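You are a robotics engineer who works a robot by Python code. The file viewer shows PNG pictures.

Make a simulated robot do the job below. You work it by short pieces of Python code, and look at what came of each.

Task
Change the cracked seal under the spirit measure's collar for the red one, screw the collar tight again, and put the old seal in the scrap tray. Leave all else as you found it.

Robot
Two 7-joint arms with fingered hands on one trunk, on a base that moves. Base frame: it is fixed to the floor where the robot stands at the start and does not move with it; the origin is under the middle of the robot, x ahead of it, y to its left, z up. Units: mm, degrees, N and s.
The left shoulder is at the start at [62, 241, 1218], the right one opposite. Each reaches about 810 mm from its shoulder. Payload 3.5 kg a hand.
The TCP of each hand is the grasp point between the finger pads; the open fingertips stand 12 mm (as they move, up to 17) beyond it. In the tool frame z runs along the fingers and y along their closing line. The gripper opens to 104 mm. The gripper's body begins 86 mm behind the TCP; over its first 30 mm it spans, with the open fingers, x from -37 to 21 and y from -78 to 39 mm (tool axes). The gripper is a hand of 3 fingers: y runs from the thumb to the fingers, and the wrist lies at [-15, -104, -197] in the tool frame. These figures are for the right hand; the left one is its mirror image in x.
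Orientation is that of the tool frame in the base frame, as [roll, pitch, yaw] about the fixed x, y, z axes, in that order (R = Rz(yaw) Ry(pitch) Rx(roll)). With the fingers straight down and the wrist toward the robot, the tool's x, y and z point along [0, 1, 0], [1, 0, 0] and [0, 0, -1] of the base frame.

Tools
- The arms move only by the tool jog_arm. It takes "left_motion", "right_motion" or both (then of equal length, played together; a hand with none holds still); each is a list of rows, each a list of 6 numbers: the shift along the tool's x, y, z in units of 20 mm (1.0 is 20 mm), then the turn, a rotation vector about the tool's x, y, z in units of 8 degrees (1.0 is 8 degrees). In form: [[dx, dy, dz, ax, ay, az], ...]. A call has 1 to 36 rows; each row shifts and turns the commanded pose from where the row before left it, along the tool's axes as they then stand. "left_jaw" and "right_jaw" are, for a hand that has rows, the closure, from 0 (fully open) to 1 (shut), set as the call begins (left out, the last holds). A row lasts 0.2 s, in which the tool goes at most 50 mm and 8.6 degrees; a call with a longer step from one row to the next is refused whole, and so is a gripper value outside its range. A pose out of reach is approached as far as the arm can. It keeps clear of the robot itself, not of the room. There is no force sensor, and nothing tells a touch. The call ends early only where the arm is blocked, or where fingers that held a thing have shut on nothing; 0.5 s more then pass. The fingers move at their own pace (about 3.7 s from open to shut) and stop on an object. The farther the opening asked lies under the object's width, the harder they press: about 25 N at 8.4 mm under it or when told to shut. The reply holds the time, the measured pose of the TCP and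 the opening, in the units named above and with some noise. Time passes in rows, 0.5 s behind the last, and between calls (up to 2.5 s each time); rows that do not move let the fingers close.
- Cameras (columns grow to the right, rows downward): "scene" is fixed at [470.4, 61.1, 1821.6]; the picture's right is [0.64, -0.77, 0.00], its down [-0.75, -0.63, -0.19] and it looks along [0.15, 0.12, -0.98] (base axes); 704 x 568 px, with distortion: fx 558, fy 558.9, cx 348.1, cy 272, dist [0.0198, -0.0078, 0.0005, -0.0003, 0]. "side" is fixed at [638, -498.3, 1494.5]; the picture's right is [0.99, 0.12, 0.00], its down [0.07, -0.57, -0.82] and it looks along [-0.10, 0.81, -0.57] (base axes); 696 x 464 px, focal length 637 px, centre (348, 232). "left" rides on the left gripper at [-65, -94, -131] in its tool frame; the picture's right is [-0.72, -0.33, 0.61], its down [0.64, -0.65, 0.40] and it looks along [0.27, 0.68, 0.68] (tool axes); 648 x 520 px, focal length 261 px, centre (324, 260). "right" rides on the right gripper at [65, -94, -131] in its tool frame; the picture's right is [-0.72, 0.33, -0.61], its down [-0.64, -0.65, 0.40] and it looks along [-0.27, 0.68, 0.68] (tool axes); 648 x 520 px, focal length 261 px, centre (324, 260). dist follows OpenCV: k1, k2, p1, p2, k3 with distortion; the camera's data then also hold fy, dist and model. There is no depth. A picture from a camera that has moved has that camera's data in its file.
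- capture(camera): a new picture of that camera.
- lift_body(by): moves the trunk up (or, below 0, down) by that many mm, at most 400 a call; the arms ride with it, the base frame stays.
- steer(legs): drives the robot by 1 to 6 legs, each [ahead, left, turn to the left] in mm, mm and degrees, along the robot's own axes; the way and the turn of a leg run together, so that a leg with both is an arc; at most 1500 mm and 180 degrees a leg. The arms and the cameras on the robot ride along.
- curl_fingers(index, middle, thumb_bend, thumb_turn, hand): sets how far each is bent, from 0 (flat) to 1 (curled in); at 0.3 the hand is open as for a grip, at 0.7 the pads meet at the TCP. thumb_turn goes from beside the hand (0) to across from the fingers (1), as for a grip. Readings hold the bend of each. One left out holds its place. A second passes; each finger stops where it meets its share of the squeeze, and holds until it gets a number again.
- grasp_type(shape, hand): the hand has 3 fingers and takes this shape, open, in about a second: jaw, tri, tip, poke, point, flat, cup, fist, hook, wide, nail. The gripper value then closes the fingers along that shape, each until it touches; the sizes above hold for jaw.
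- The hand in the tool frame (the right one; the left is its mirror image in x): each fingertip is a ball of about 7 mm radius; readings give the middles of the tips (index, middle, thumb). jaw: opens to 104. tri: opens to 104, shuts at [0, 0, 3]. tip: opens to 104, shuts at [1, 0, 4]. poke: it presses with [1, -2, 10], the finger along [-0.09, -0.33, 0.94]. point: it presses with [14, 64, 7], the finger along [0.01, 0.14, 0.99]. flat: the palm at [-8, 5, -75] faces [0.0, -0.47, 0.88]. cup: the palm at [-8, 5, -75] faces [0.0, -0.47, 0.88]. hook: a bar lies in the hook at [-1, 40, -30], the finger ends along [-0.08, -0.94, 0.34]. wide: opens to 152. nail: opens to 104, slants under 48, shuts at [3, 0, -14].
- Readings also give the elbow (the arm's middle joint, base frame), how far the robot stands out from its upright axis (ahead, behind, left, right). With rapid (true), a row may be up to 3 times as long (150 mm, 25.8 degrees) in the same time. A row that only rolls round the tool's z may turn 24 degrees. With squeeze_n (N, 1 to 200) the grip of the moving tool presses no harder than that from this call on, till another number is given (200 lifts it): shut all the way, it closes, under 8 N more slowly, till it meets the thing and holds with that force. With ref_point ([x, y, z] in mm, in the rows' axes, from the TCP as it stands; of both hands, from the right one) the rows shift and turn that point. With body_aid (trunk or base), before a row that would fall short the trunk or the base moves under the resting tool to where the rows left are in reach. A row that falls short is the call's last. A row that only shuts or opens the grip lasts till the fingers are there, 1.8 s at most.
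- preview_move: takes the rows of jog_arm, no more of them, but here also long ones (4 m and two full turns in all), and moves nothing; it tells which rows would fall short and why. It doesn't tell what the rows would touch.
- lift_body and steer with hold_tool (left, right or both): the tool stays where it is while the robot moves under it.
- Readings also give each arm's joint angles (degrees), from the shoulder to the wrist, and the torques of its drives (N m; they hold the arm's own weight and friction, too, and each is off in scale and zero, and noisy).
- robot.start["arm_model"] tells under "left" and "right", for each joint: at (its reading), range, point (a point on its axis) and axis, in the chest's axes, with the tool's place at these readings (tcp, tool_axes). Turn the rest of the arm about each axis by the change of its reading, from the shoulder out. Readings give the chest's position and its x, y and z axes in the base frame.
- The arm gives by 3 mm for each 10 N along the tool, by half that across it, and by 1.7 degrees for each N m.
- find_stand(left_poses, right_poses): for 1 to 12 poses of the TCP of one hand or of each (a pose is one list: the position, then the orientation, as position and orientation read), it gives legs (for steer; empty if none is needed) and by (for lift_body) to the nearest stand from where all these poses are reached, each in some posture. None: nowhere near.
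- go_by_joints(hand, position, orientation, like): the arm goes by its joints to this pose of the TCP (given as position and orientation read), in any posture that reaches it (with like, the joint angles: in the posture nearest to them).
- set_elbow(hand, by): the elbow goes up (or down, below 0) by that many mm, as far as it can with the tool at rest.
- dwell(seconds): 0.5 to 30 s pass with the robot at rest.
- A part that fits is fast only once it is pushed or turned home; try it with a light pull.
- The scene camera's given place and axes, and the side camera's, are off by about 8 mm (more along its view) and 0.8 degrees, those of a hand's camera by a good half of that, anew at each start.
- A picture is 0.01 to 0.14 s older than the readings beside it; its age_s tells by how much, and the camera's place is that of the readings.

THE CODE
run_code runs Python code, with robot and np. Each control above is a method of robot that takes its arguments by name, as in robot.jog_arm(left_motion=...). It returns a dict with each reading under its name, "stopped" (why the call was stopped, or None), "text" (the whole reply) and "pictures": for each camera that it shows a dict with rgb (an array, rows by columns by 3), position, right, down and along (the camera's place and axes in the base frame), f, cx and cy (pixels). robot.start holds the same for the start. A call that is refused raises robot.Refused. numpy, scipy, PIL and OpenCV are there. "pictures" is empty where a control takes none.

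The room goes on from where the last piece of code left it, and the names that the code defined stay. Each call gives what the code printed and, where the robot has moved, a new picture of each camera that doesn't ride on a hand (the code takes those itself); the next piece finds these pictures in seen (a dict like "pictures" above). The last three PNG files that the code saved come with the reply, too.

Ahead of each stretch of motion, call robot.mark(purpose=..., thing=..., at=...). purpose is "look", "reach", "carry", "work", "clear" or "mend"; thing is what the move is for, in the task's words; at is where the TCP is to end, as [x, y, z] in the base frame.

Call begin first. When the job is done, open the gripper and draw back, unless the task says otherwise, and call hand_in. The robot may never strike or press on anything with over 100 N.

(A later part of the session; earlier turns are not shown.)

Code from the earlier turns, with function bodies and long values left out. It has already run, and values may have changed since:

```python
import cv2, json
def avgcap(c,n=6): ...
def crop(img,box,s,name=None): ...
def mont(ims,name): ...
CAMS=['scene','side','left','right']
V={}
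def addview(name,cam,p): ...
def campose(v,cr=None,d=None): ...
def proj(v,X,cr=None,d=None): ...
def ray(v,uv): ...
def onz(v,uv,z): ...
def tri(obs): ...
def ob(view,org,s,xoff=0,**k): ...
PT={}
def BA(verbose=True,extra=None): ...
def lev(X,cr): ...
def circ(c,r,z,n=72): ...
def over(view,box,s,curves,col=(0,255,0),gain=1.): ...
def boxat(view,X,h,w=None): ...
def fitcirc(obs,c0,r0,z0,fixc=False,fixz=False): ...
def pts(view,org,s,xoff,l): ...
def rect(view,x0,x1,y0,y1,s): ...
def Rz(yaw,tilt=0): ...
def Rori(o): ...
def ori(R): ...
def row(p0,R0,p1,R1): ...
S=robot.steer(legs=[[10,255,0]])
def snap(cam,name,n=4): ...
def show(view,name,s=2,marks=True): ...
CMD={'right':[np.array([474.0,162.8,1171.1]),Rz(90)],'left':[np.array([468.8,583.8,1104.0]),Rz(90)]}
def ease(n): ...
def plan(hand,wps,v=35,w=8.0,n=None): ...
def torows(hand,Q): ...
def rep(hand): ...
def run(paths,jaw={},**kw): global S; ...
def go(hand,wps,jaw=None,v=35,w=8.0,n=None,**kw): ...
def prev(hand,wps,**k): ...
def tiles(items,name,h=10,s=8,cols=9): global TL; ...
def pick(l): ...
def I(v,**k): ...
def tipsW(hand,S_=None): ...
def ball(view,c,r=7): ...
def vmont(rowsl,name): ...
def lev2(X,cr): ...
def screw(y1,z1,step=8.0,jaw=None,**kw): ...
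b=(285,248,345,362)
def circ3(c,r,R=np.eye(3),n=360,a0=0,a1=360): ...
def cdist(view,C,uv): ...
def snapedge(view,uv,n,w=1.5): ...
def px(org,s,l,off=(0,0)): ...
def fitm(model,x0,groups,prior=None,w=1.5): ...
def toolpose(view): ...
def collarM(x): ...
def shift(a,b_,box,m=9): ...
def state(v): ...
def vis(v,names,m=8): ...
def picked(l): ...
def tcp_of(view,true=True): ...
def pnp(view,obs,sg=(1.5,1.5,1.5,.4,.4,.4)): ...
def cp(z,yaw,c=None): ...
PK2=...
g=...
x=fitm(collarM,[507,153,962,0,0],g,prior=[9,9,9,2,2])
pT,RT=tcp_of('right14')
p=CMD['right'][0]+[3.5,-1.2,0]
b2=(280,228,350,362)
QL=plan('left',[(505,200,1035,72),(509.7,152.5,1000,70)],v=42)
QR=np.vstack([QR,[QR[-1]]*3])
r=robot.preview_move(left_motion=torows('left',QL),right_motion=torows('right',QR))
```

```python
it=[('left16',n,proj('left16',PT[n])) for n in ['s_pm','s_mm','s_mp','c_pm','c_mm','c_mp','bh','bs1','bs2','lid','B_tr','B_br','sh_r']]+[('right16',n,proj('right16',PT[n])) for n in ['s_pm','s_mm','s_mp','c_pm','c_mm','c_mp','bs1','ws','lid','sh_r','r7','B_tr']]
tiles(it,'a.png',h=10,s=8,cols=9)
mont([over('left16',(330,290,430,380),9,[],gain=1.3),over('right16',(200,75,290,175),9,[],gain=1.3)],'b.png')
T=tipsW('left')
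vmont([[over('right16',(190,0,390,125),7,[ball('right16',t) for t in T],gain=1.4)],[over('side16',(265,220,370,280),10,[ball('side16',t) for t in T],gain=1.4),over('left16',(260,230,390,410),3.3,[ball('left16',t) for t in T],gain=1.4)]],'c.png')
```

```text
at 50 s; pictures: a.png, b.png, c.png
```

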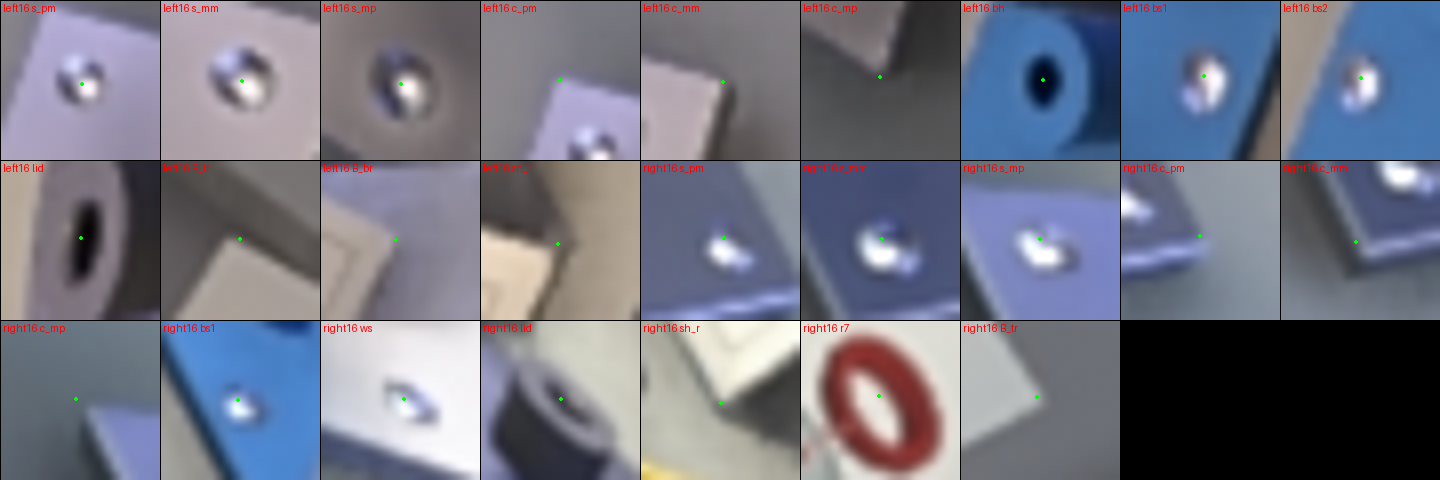

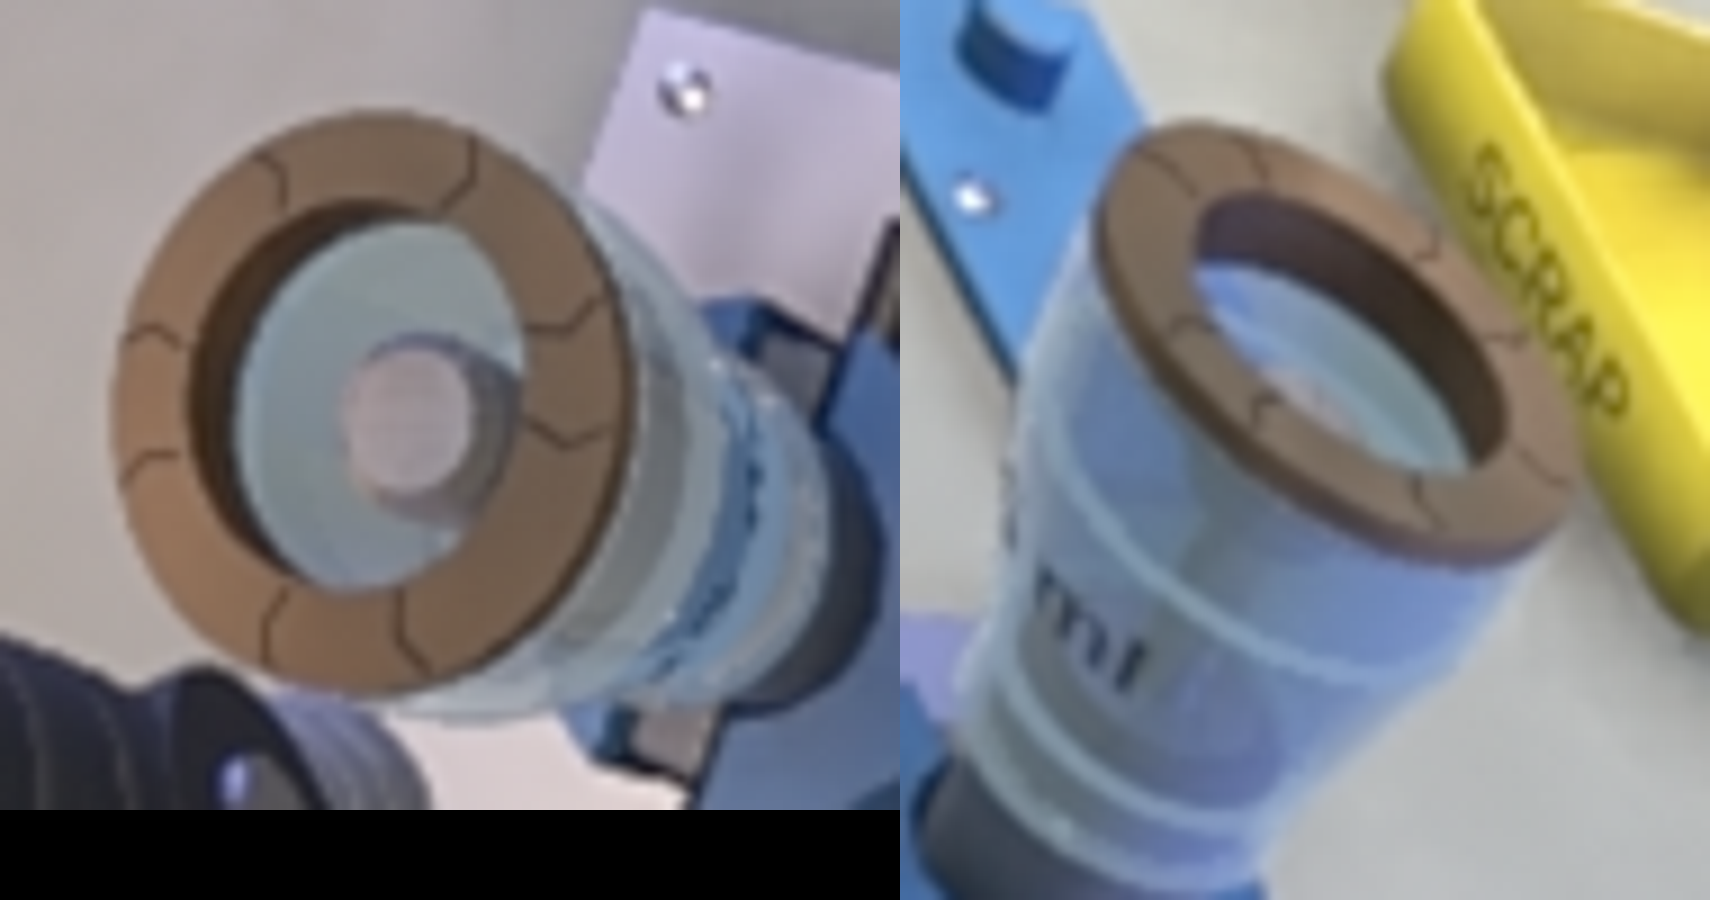

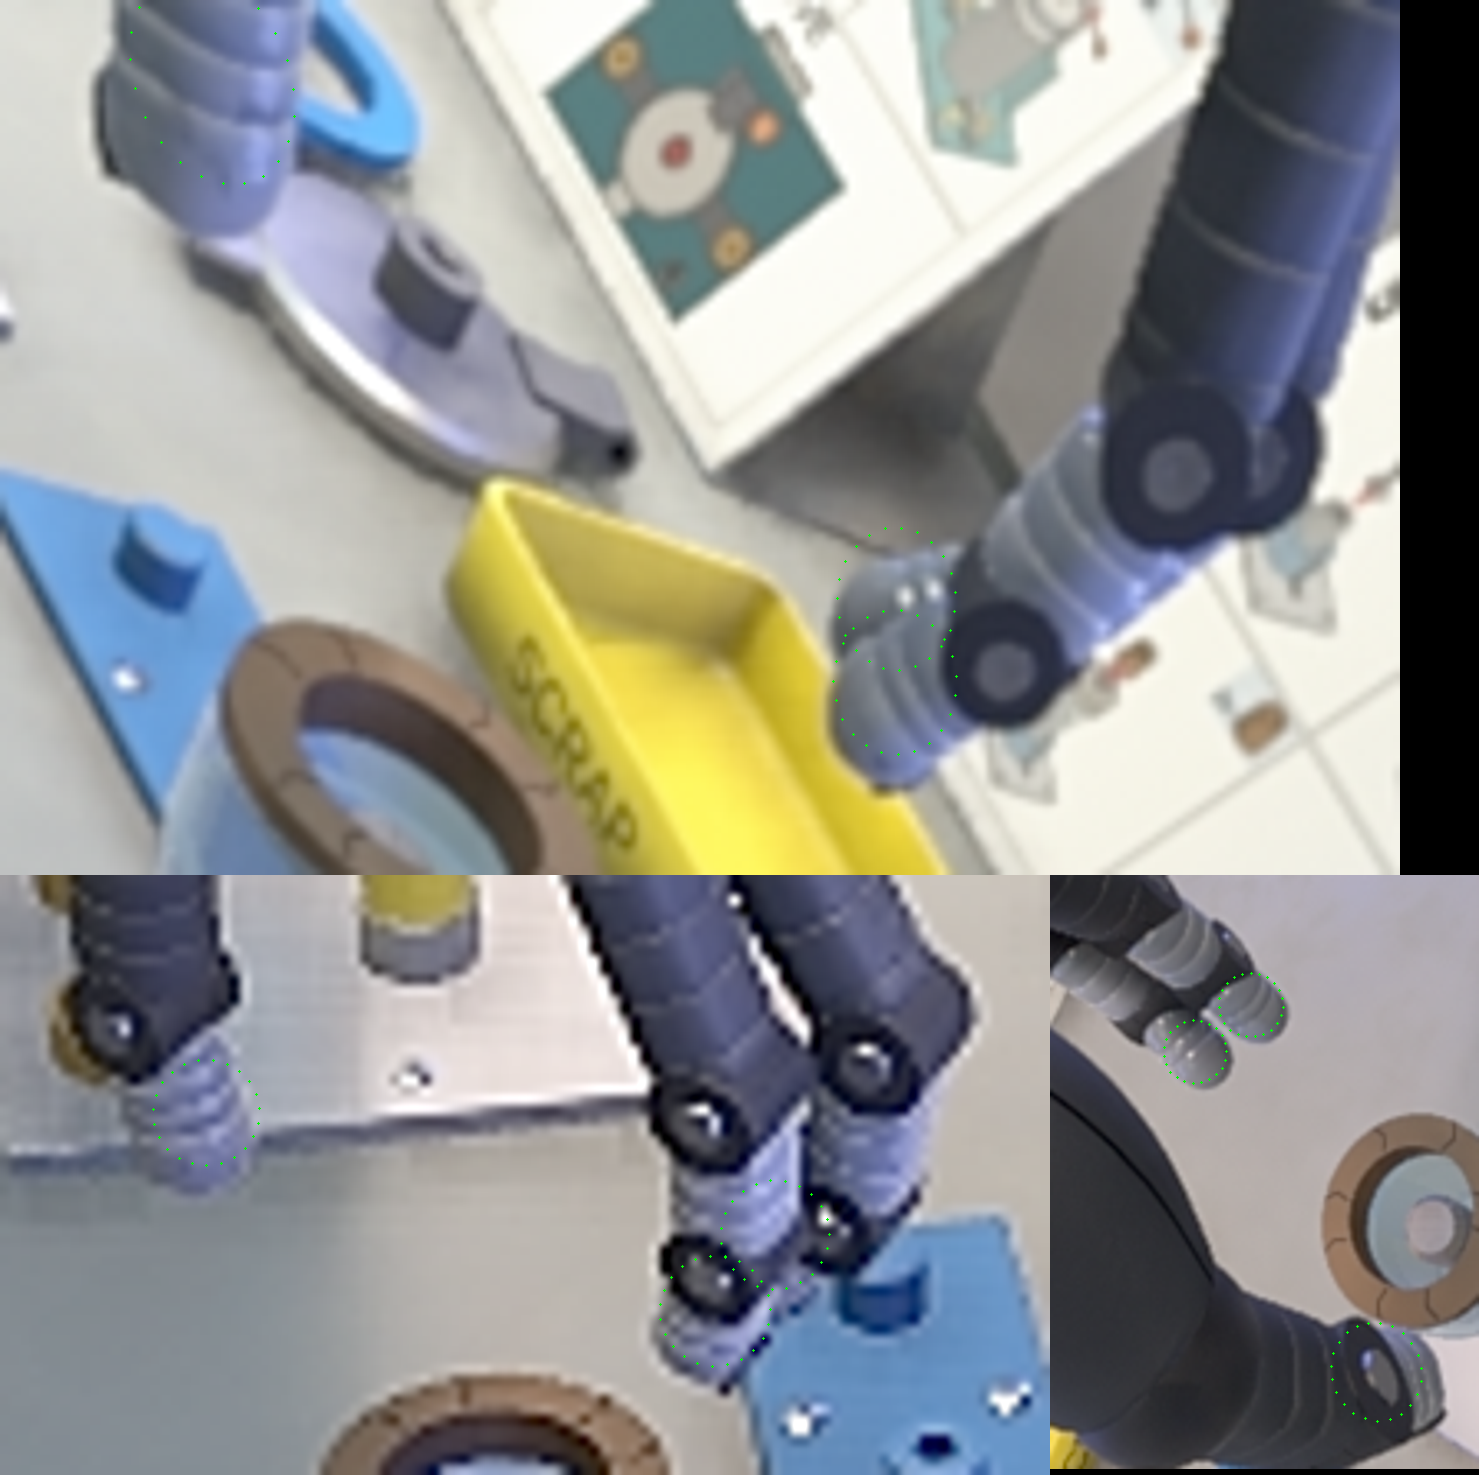

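```python
PK=picked([(80,81),(241,80),(402,84),(560,77),(724,80),(882,73),(1045,81),(1204,83),(1361,83),(85,241),(231,240),(396,240),(554,252),(728,249),(888,247),(1046,248),(1207,247),(1366,251),(87,406),(243,407),(410,404),(567,405),(724,403),(881,405),(1045,402)])
for v,ob_ in PK.items(): pnp(v,ob_)
def sealM(x):
    c=x[:3];z=np.array([0,0,1.])
    return {'out':circ3(c,x[3]),'in':circ3(c,x[4]),'outb':circ3(c-z*x[5],x[3]),'inb':circ3(c-z*x[6],x[4]),'gl':circ3(c-z*x[7],x[8])}
L=lambda l:px((330,290),9,l);Rr=lambda l:px((200,75),9,l,(900,0));Sd=lambda l:px((260,215),7,l)
g=[('left16','out',L([(111,410),(150,260),(250,150),(390,110),(520,160),(600,280),(620,420),(570,580),(380,694),(250,665),(150,560)])),
('left16','in',L([(188,390),(235,260),(370,199),(480,255),(525,380),(480,520),(350,592),(240,530)])),
('left16','inb',L([(235,420),(275,295),(380,225),(255,520)])),
('left16','outb',L([(636,400),(615,520),(560,615)])),
('right16','out',Rr([(1190,120),(1320,155),(1440,240),(1530,345),(1575,460),(1500,548),(1380,520),(1250,440),(1150,335),(1103,220)])),
('right16','in',Rr([(1195,250),(1250,192),(1370,235),(1470,330),(1506,420),(1450,474),(1330,435),(1230,335)])),
('right16','inb',Rr([(1240,262),(1330,295),(1420,372),(1465,440)])),
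('right16','outb',Rr([(1110,310),(1200,430),(1300,505),(1400,555),(1480,567)])),
('side16','out',Sd([(258,470),(380,382),(503,455),(300,407),(460,400)])),('side16','outb',Sd([(385,556),(310,540),(465,528)])),('side16','inb',Sd([(385,444),(330,462),(440,458)]))]
xs=fitm(sealM,[509.7,152.5,951,23.5,15.5,2.5,8,20,24],g,prior=[9]*9);SEAL=xs.copy()
cv=[c[::6] for c in sealM(xs).values()]
mont([over('left16',(330,290,430,380),8,cv,gain=1.3),over('right16',(200,75,290,175),8,cv,gain=1.3)],'b.png')
p,R=tcp_of('left16');print('left true',p,ori(R))
T=p+np.array(S['left_fingertips'])@R.T
vmont([[over('right16',(190,0,390,125),7,[ball('right16',t) for t in T],gain=1.4)],[over('side16',(265,220,370,280),10,[ball('side16',t) for t in T],gain=1.4),over('left16',(260,230,390,410),3.3,[ball('left16',t) for t in T],gain=1.4)]],'c.png')
```

```text
left16 true [ 510.72  151.11 1001.3 ] true-read [ 0.29 -0.02 -0.27] rot [ 0.06  0.08 -0.12] rms 0.26
right16 true [517.43 -22.5  949.63] true-read [-0.53  1.46 -0.21] rot [-0.01 -0.    0.03] rms 0.25
fit [510.9  153.1  950.1   24.26  15.96   2.84   8.33  20.    24.  ] sd [0.1  0.11 0.14 0.11 0.08 0.23 0.18 9.   9.  ] rms px 0.43
left true [ 510.72  151.11 1001.3 ] [179.99  -0.19  70.26]
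at 50 s; pictures: b.png, c.png
```

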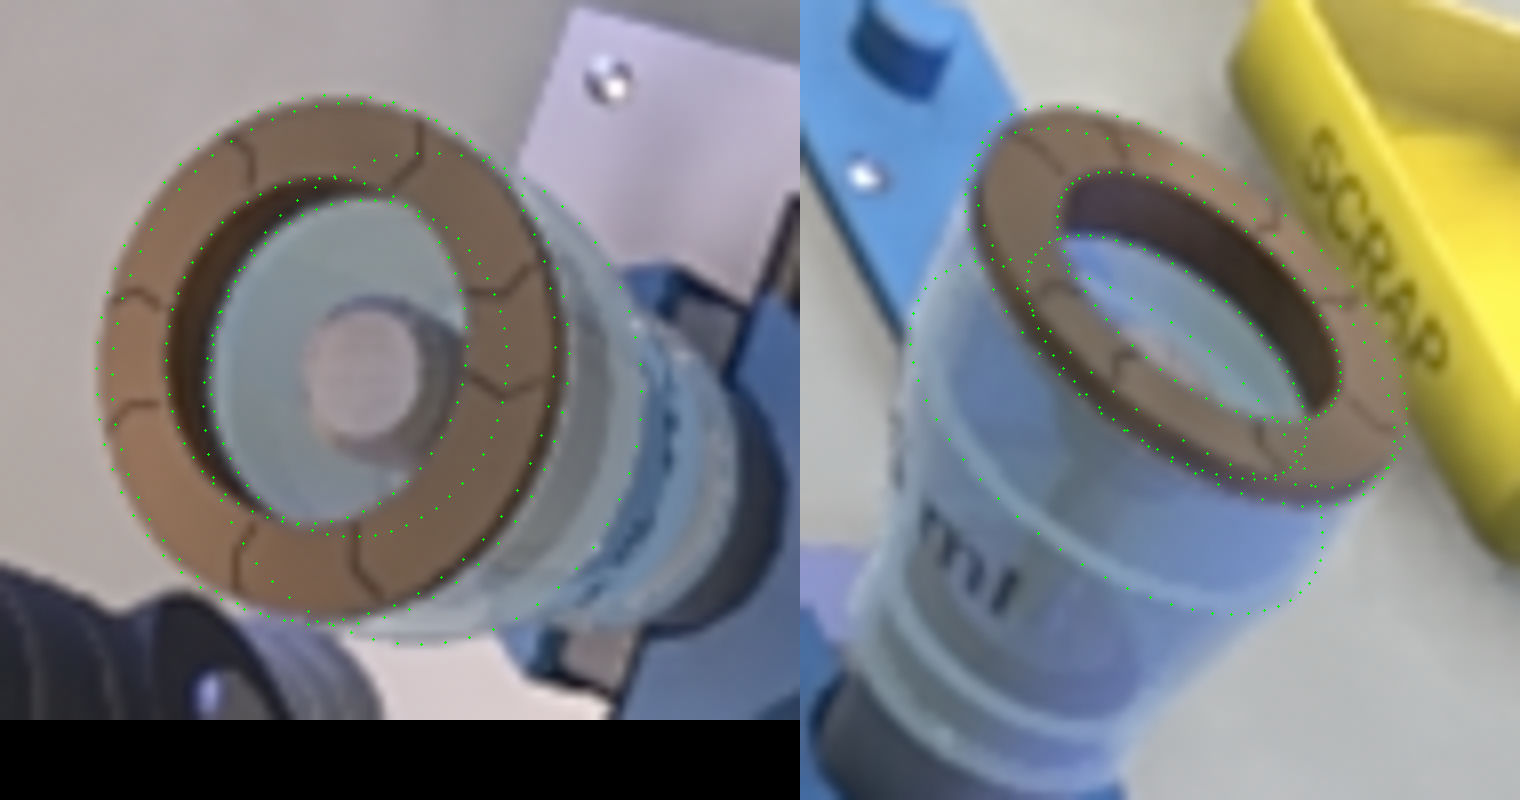

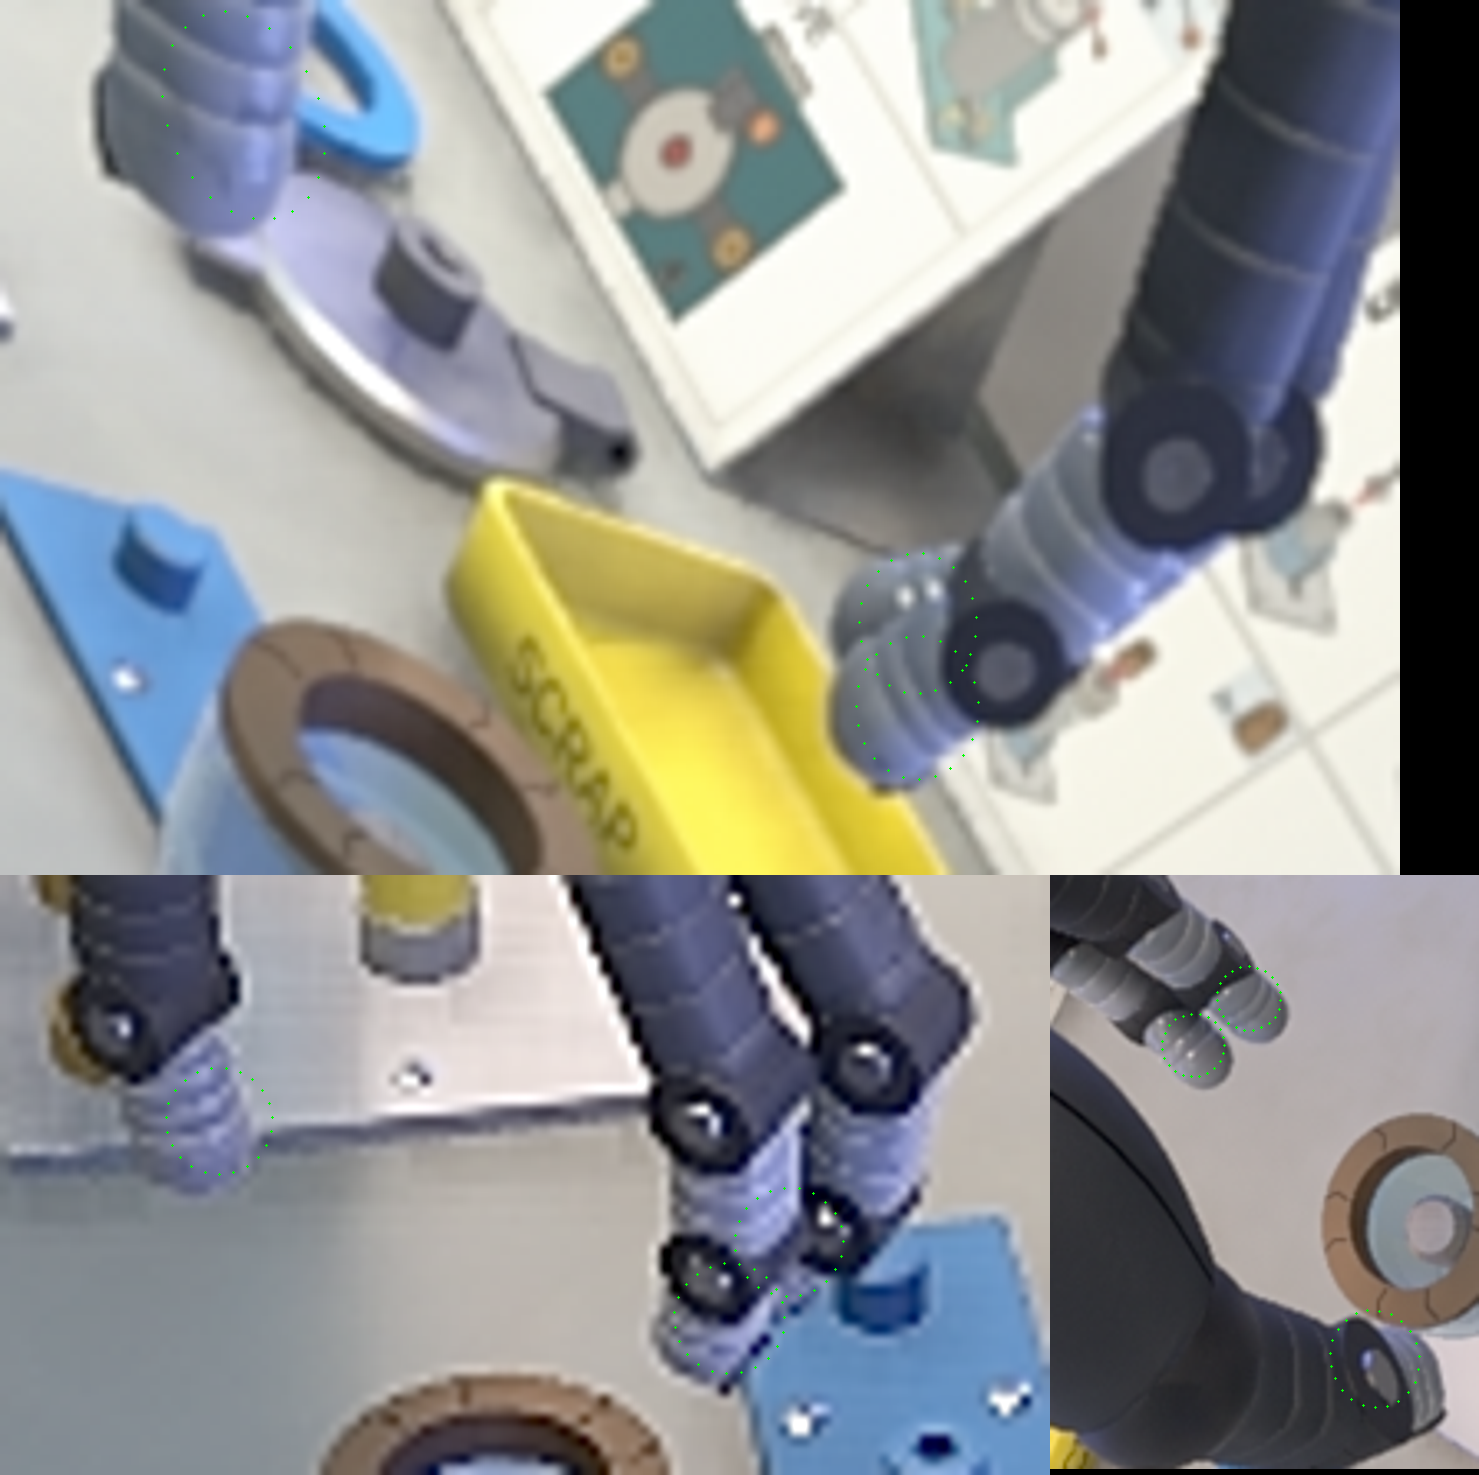

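```python
go('left',[(511.6,152.5,955.2,70)],v=18)
def look(k,cams=('left','right','side')):
    for c in cams: snap(c,c+str(k))
    if 'right' in cams and RFIX:
        for key in ('position','R','d'): V['right'+str(k)][key]=V[RFIX][key].copy()
RFIX='right16'
look(17)
print(shift('right16','right17',(180,210,270,245),3))
def views(k,curves=[],name='a.png'):
    k=str(k)
    vmont([[over('right'+k,(185,45,325,185),6,curves,gain=1.4),over('left'+k,(290,250,430,390),6,curves,gain=1.4)],[over('side'+k,(265,240,370,310),8,curves,gain=1.4),over('right'+k,(170,130,260,225),6,curves,gain=1.4)]],name)
views(17)
```

```text
left t 51.5 cmd [511.6 152.5 955.2] 70.0 meas [510.2, 152.8, 956.4] [180.0, 0.0, 70.2] err [-1.4  0.3  1.2] gap 66.4 stopped None
   tips [[-5.7, 39.1, 4.2], [11.2, 39.0, 3.6], [0.7, -40.1, 2.8]] bend [0.45, 0.45, 0.44, 0.99] 
   q [73.5, 1.3, -75.6, 88.7, 33.5, -83.9, 60.3] tau [12.48, -1.78, 4.91, 2.79, -0.7, 0.23, 0.19] chest [52.0, 250.0, 1220.3]
(array([0.  , 0.17]), 0.99)
at 51 s; pictures: scene, side, a.png
```

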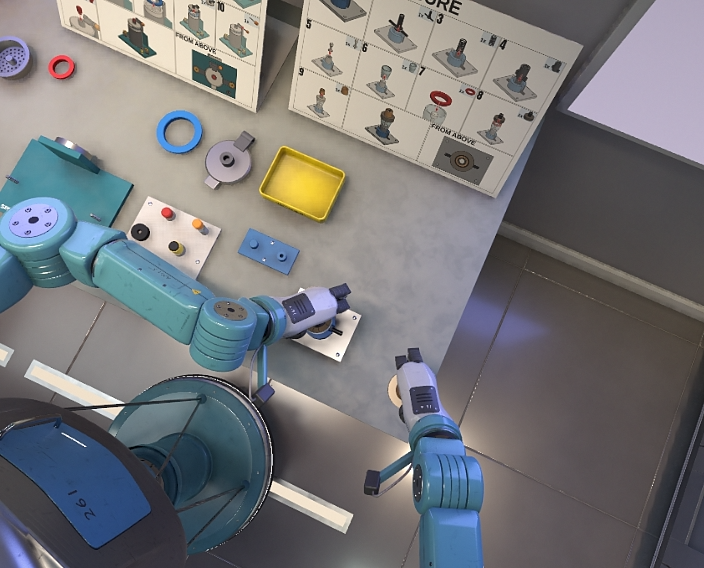

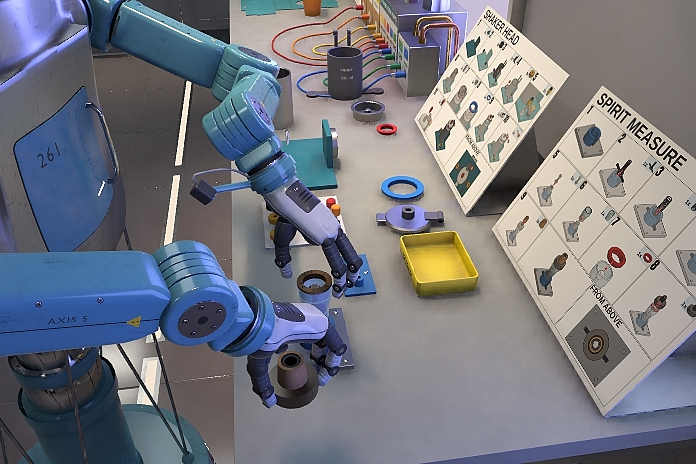

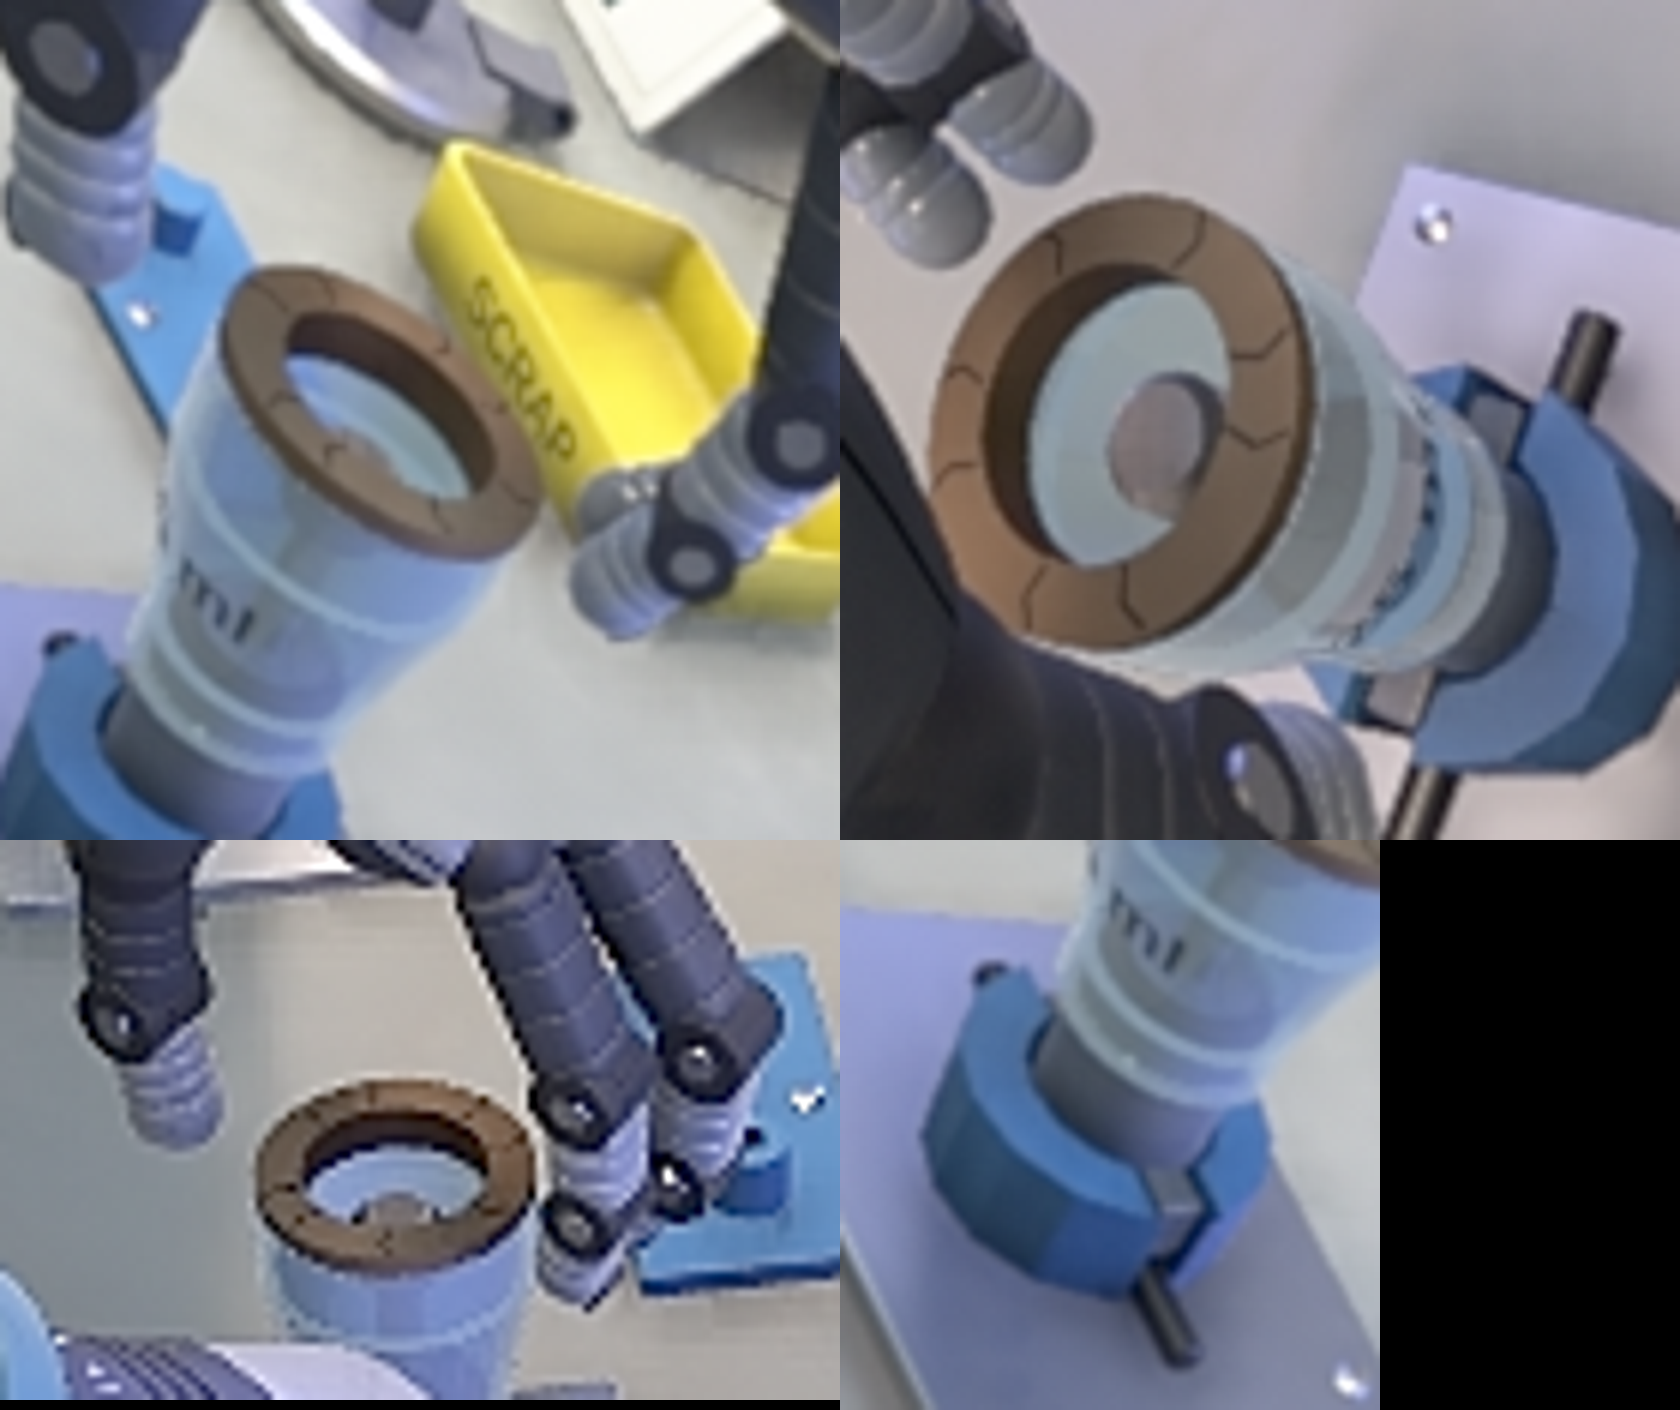

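```python
def autoobs(v,ref,names,m=5,h=7):
    """find landmarks in v by warping the reference view over the local level plane"""
    out={}
    for n in names:
        X=PT[n];u=proj(v,X);H_,W_=V[v]['rgb'].shape[:2]
        if not(h+m+2<u[0]<W_-h-m-2 and h+m+2<u[1]<H_-h-m-2): continue
        s=6;ui=np.round(u).astype(int)
        cs=np.array([[-h,-h],[h,-h],[h,h],[-h,h]]);dst=np.array([proj(ref,onz(v,ui+c,X[2])) for c in cs])-0.5
        M=cv2.getPerspectiveTransform(((cs+h)*s-0.5).astype(np.float32),dst.astype(np.float32))
        A=cv2.warpPerspective(V[ref]['rgb'].astype(np.float32),M,(2*h*s,2*h*s),flags=cv2.INTER_CUBIC|cv2.WARP_INVERSE_MAP)
        B_=np.array(crop(V[v]['rgb'],(ui[0]-h-m,ui[1]-h-m,ui[0]+h+m,ui[1]+h+m),s)).astype(np.float32)
        r=cv2.matchTemplate(B_,A,cv2.TM_CCOEFF_NORMED);_,mx,_,l=cv2.minMaxLoc(r)
        if mx>0.85 and 0<min(l) and max(l)<2*m*s: out[n]=u+np.array(l)/s-m
    return out
LN=['s_pm','s_mm','s_mp','c_pm','c_mm','c_mp','bh','bs1','bs2','lid','B_tr','B_br','sh_r','b_mp']
ob_=autoobs('left17','left16',LN);print(list(ob_));pnp('left17',ob_)
Rq=lambda x,y:np.array([185+x/6,45+y/6]);Lq=lambda x,y:np.array([290+(x-840)/6,250+y/6]);Sq=lambda x,y:np.array([265+x/8,240+(y-840)/8])
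for n,o_ in dict(index={'left17':Lq(1038,128),'right17':Rq(622,583),'side17':Sq(580,1262)},middle={'left17':Lq(935,213),'right17':Rq(628,522)},thumb={'right17':Rq(85,215),'side17':Sq(176,1103),'left17':Lq(1295,795)}).items():
    X=tri(o_);print(n,X,'rel seal (tool axes)',Rz(70).T@(X-SEAL[:3]),[ (proj(v,X)-u).round(1) for v,u in o_.items()])
```

```text
['s_pm', 's_mm', 's_mp', 'c_pm', 'c_mm', 'c_mp', 'bh', 'bs1', 'bs2', 'lid', 'B_br', 'sh_r']
left17 true [511.45 151.19 955.22] true-read [-0.32 -0.86  0.32] rot [ 0.01  0.03 -0.18] rms 0.1
index [544.31 133.66 949.19] rel seal (tool axes) [-6.84 38.05  0.91] [array([-0.3, -0.5]), array([-0.7,  0.1]), array([ 0.1, -0.1])]
middle [551.87 150.31 947.87] rel seal (tool axes) [11.39 39.45  2.22] [array([-0.2, -0.1]), array([-0.2,  0.1])]
thumb [470.42 165.38 950.15] rel seal (tool axes) [ -2.3  -42.24  -0.05] [array([-0.8, -0.6]), array([0.1, 0.2]), array([-0.8, -0.8])]
at 51 s; pictures: none, as the robot has not moved
```

```python
p=CMD['left'][0]+Rz(70)@np.array([0.2,1.0,-1.7])
run({'left':np.array([list(p)+[70]]*7)},{'left':1.0},squeeze_n=5)
look(18);views(18)
```

```text
left t 53.3 cmd [512.61 152.35 956.9 ] 70.0 meas [511.5, 152.0, 958.7] [179.9, -0.2, 70.2] err [-1.11 -0.35  1.8 ] gap 38.2 stopped None
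   tips [[-5.7, 26.0, 3.8], [10.6, 25.5, 3.3], [-0.3, -31.5, 3.3]] bend [0.55, 0.57, 0.53, 1.0] 
   q [73.7, 1.2, -75.4, 88.5, 33.7, -83.9, 60.1] tau [12.69, -1.41, 4.94, 2.47, -0.49, 0.1, 0.1] chest [51.9, 250.0, 1220.3]
at 53 s; pictures: scene, side, a.png
```

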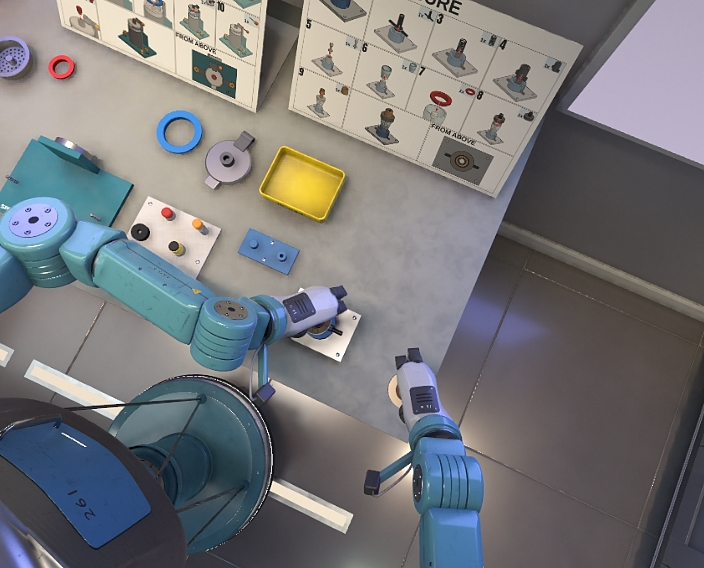

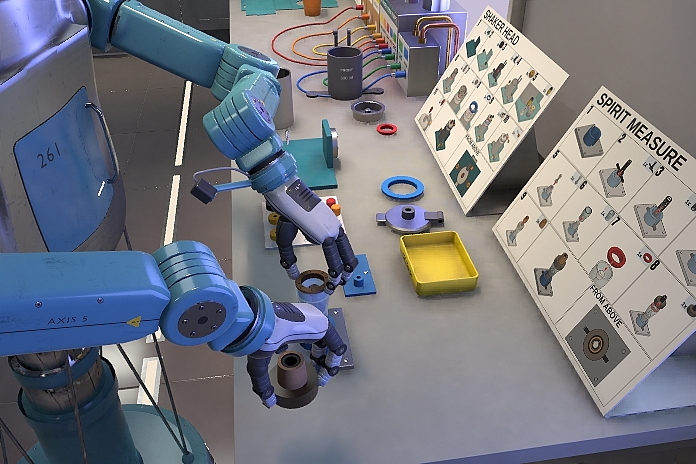

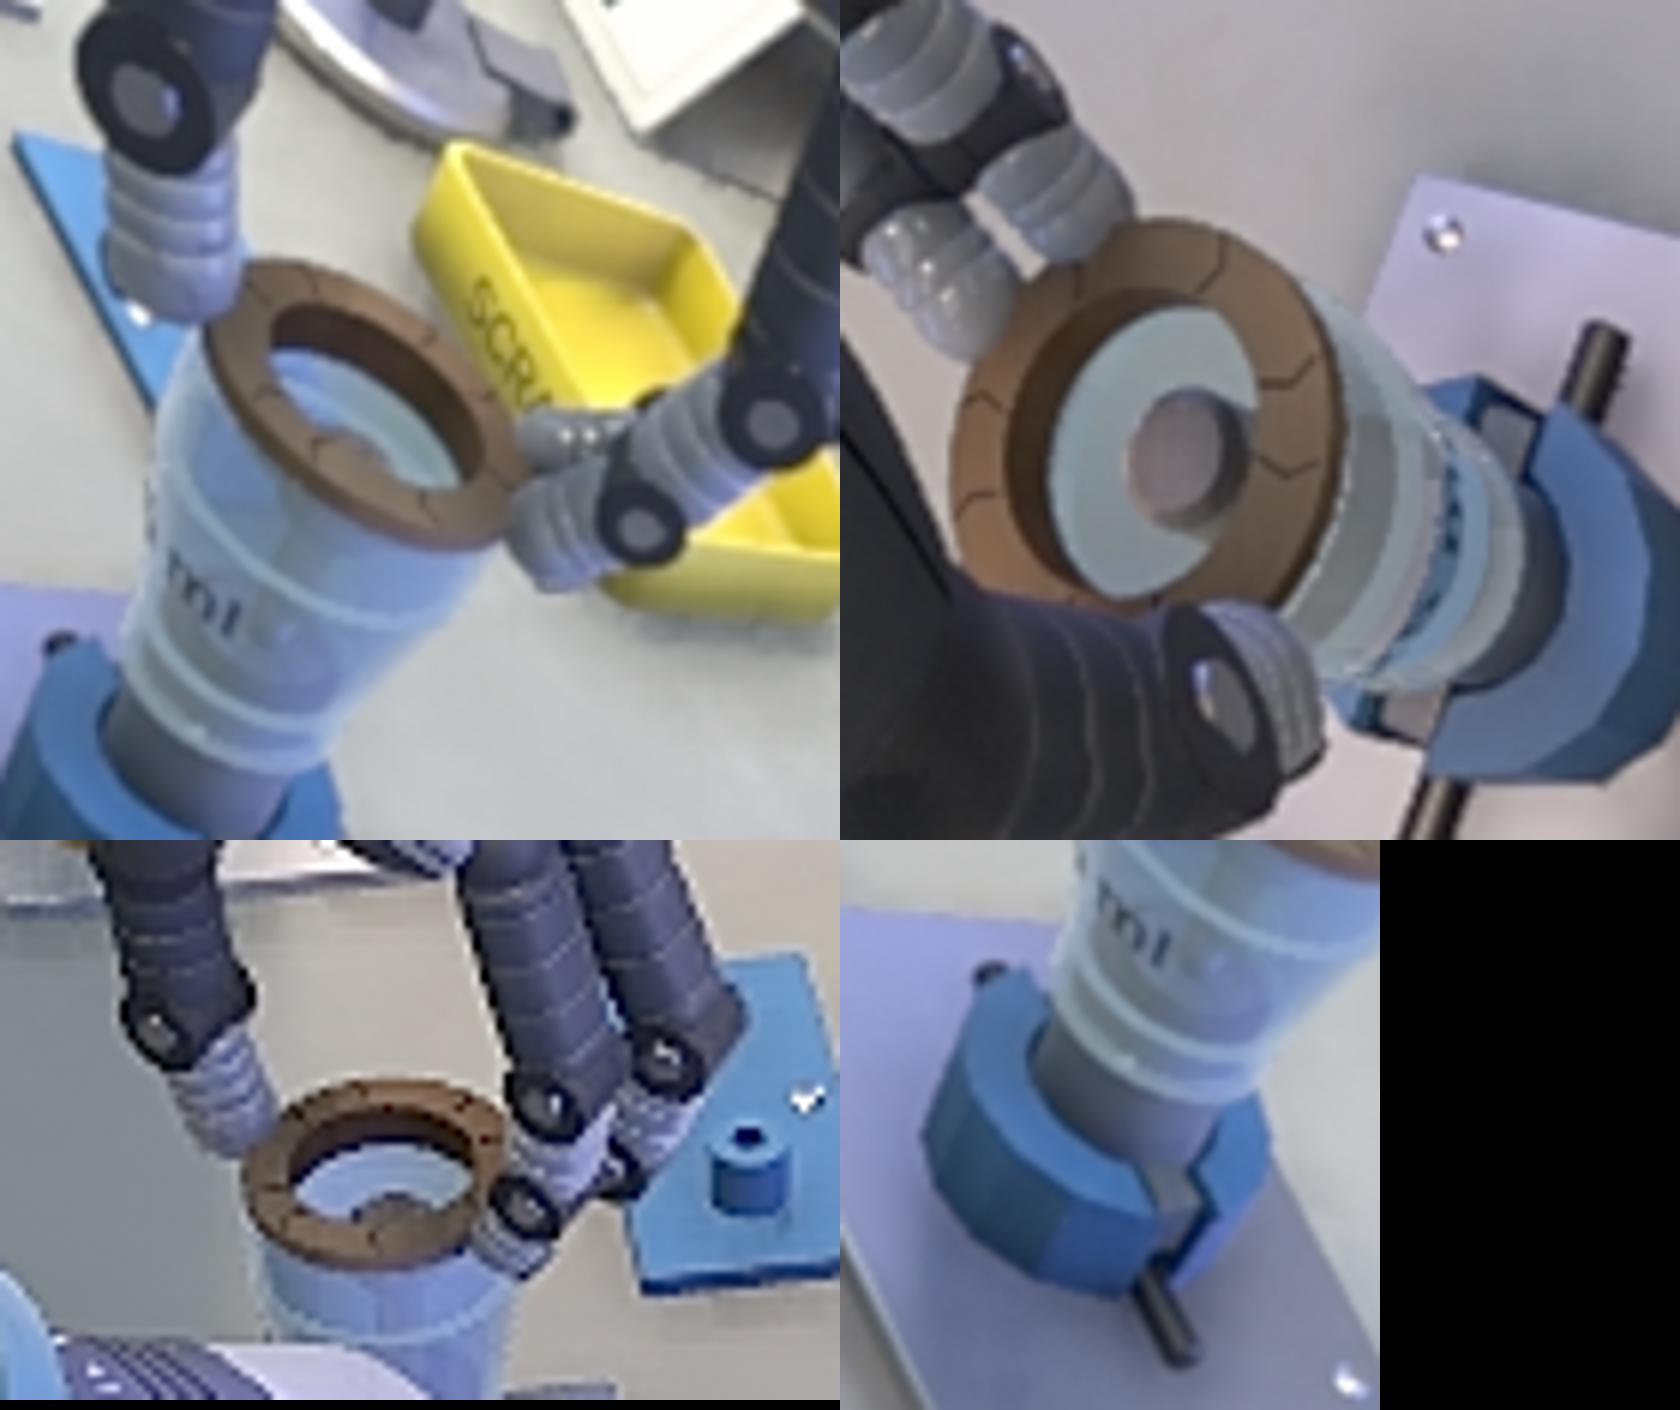

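```python
robot.mark(purpose='carry',thing='cracked seal',at=[678,340,852])
p=CMD['left'][0]+Rz(70)@np.array([0,2.2,0]);LSEAT=p.copy()
run({'left':np.array([list(p+[0,0,dz])+[70] for dz in (0,1,3,5)])})
look(19);views(19)
print('foot',shift('right17','right19',(205,160,240,180),5),'lug',shift('right17','right19',(221,184,229,197),5))
```

```text
left t 54.3 cmd [514.68 151.59 961.9 ] 70.0 meas [513.4, 150.9, 963.3] [179.9, -0.2, 70.2] err [-1.28 -0.69  1.4 ] gap 37.9 stopped None
   tips [[-5.9, 24.8, 4.0], [11.4, 24.9, 3.6], [-0.3, -31.5, 3.3]] bend [0.56, 0.57, 0.53, 1.0] 
   q [74.2, 0.9, -75.0, 87.8, 34.1, -84.0, 59.5] tau [13.46, -1.51, 5.43, 2.74, -0.5, 0.12, 0.1] chest [52.0, 250.0, 1220.3]
foot (array([0., 0.]), 1.0) lug (array([ 0.  , -0.17]), 0.97)
at 54 s; pictures: scene, side, a.png
```

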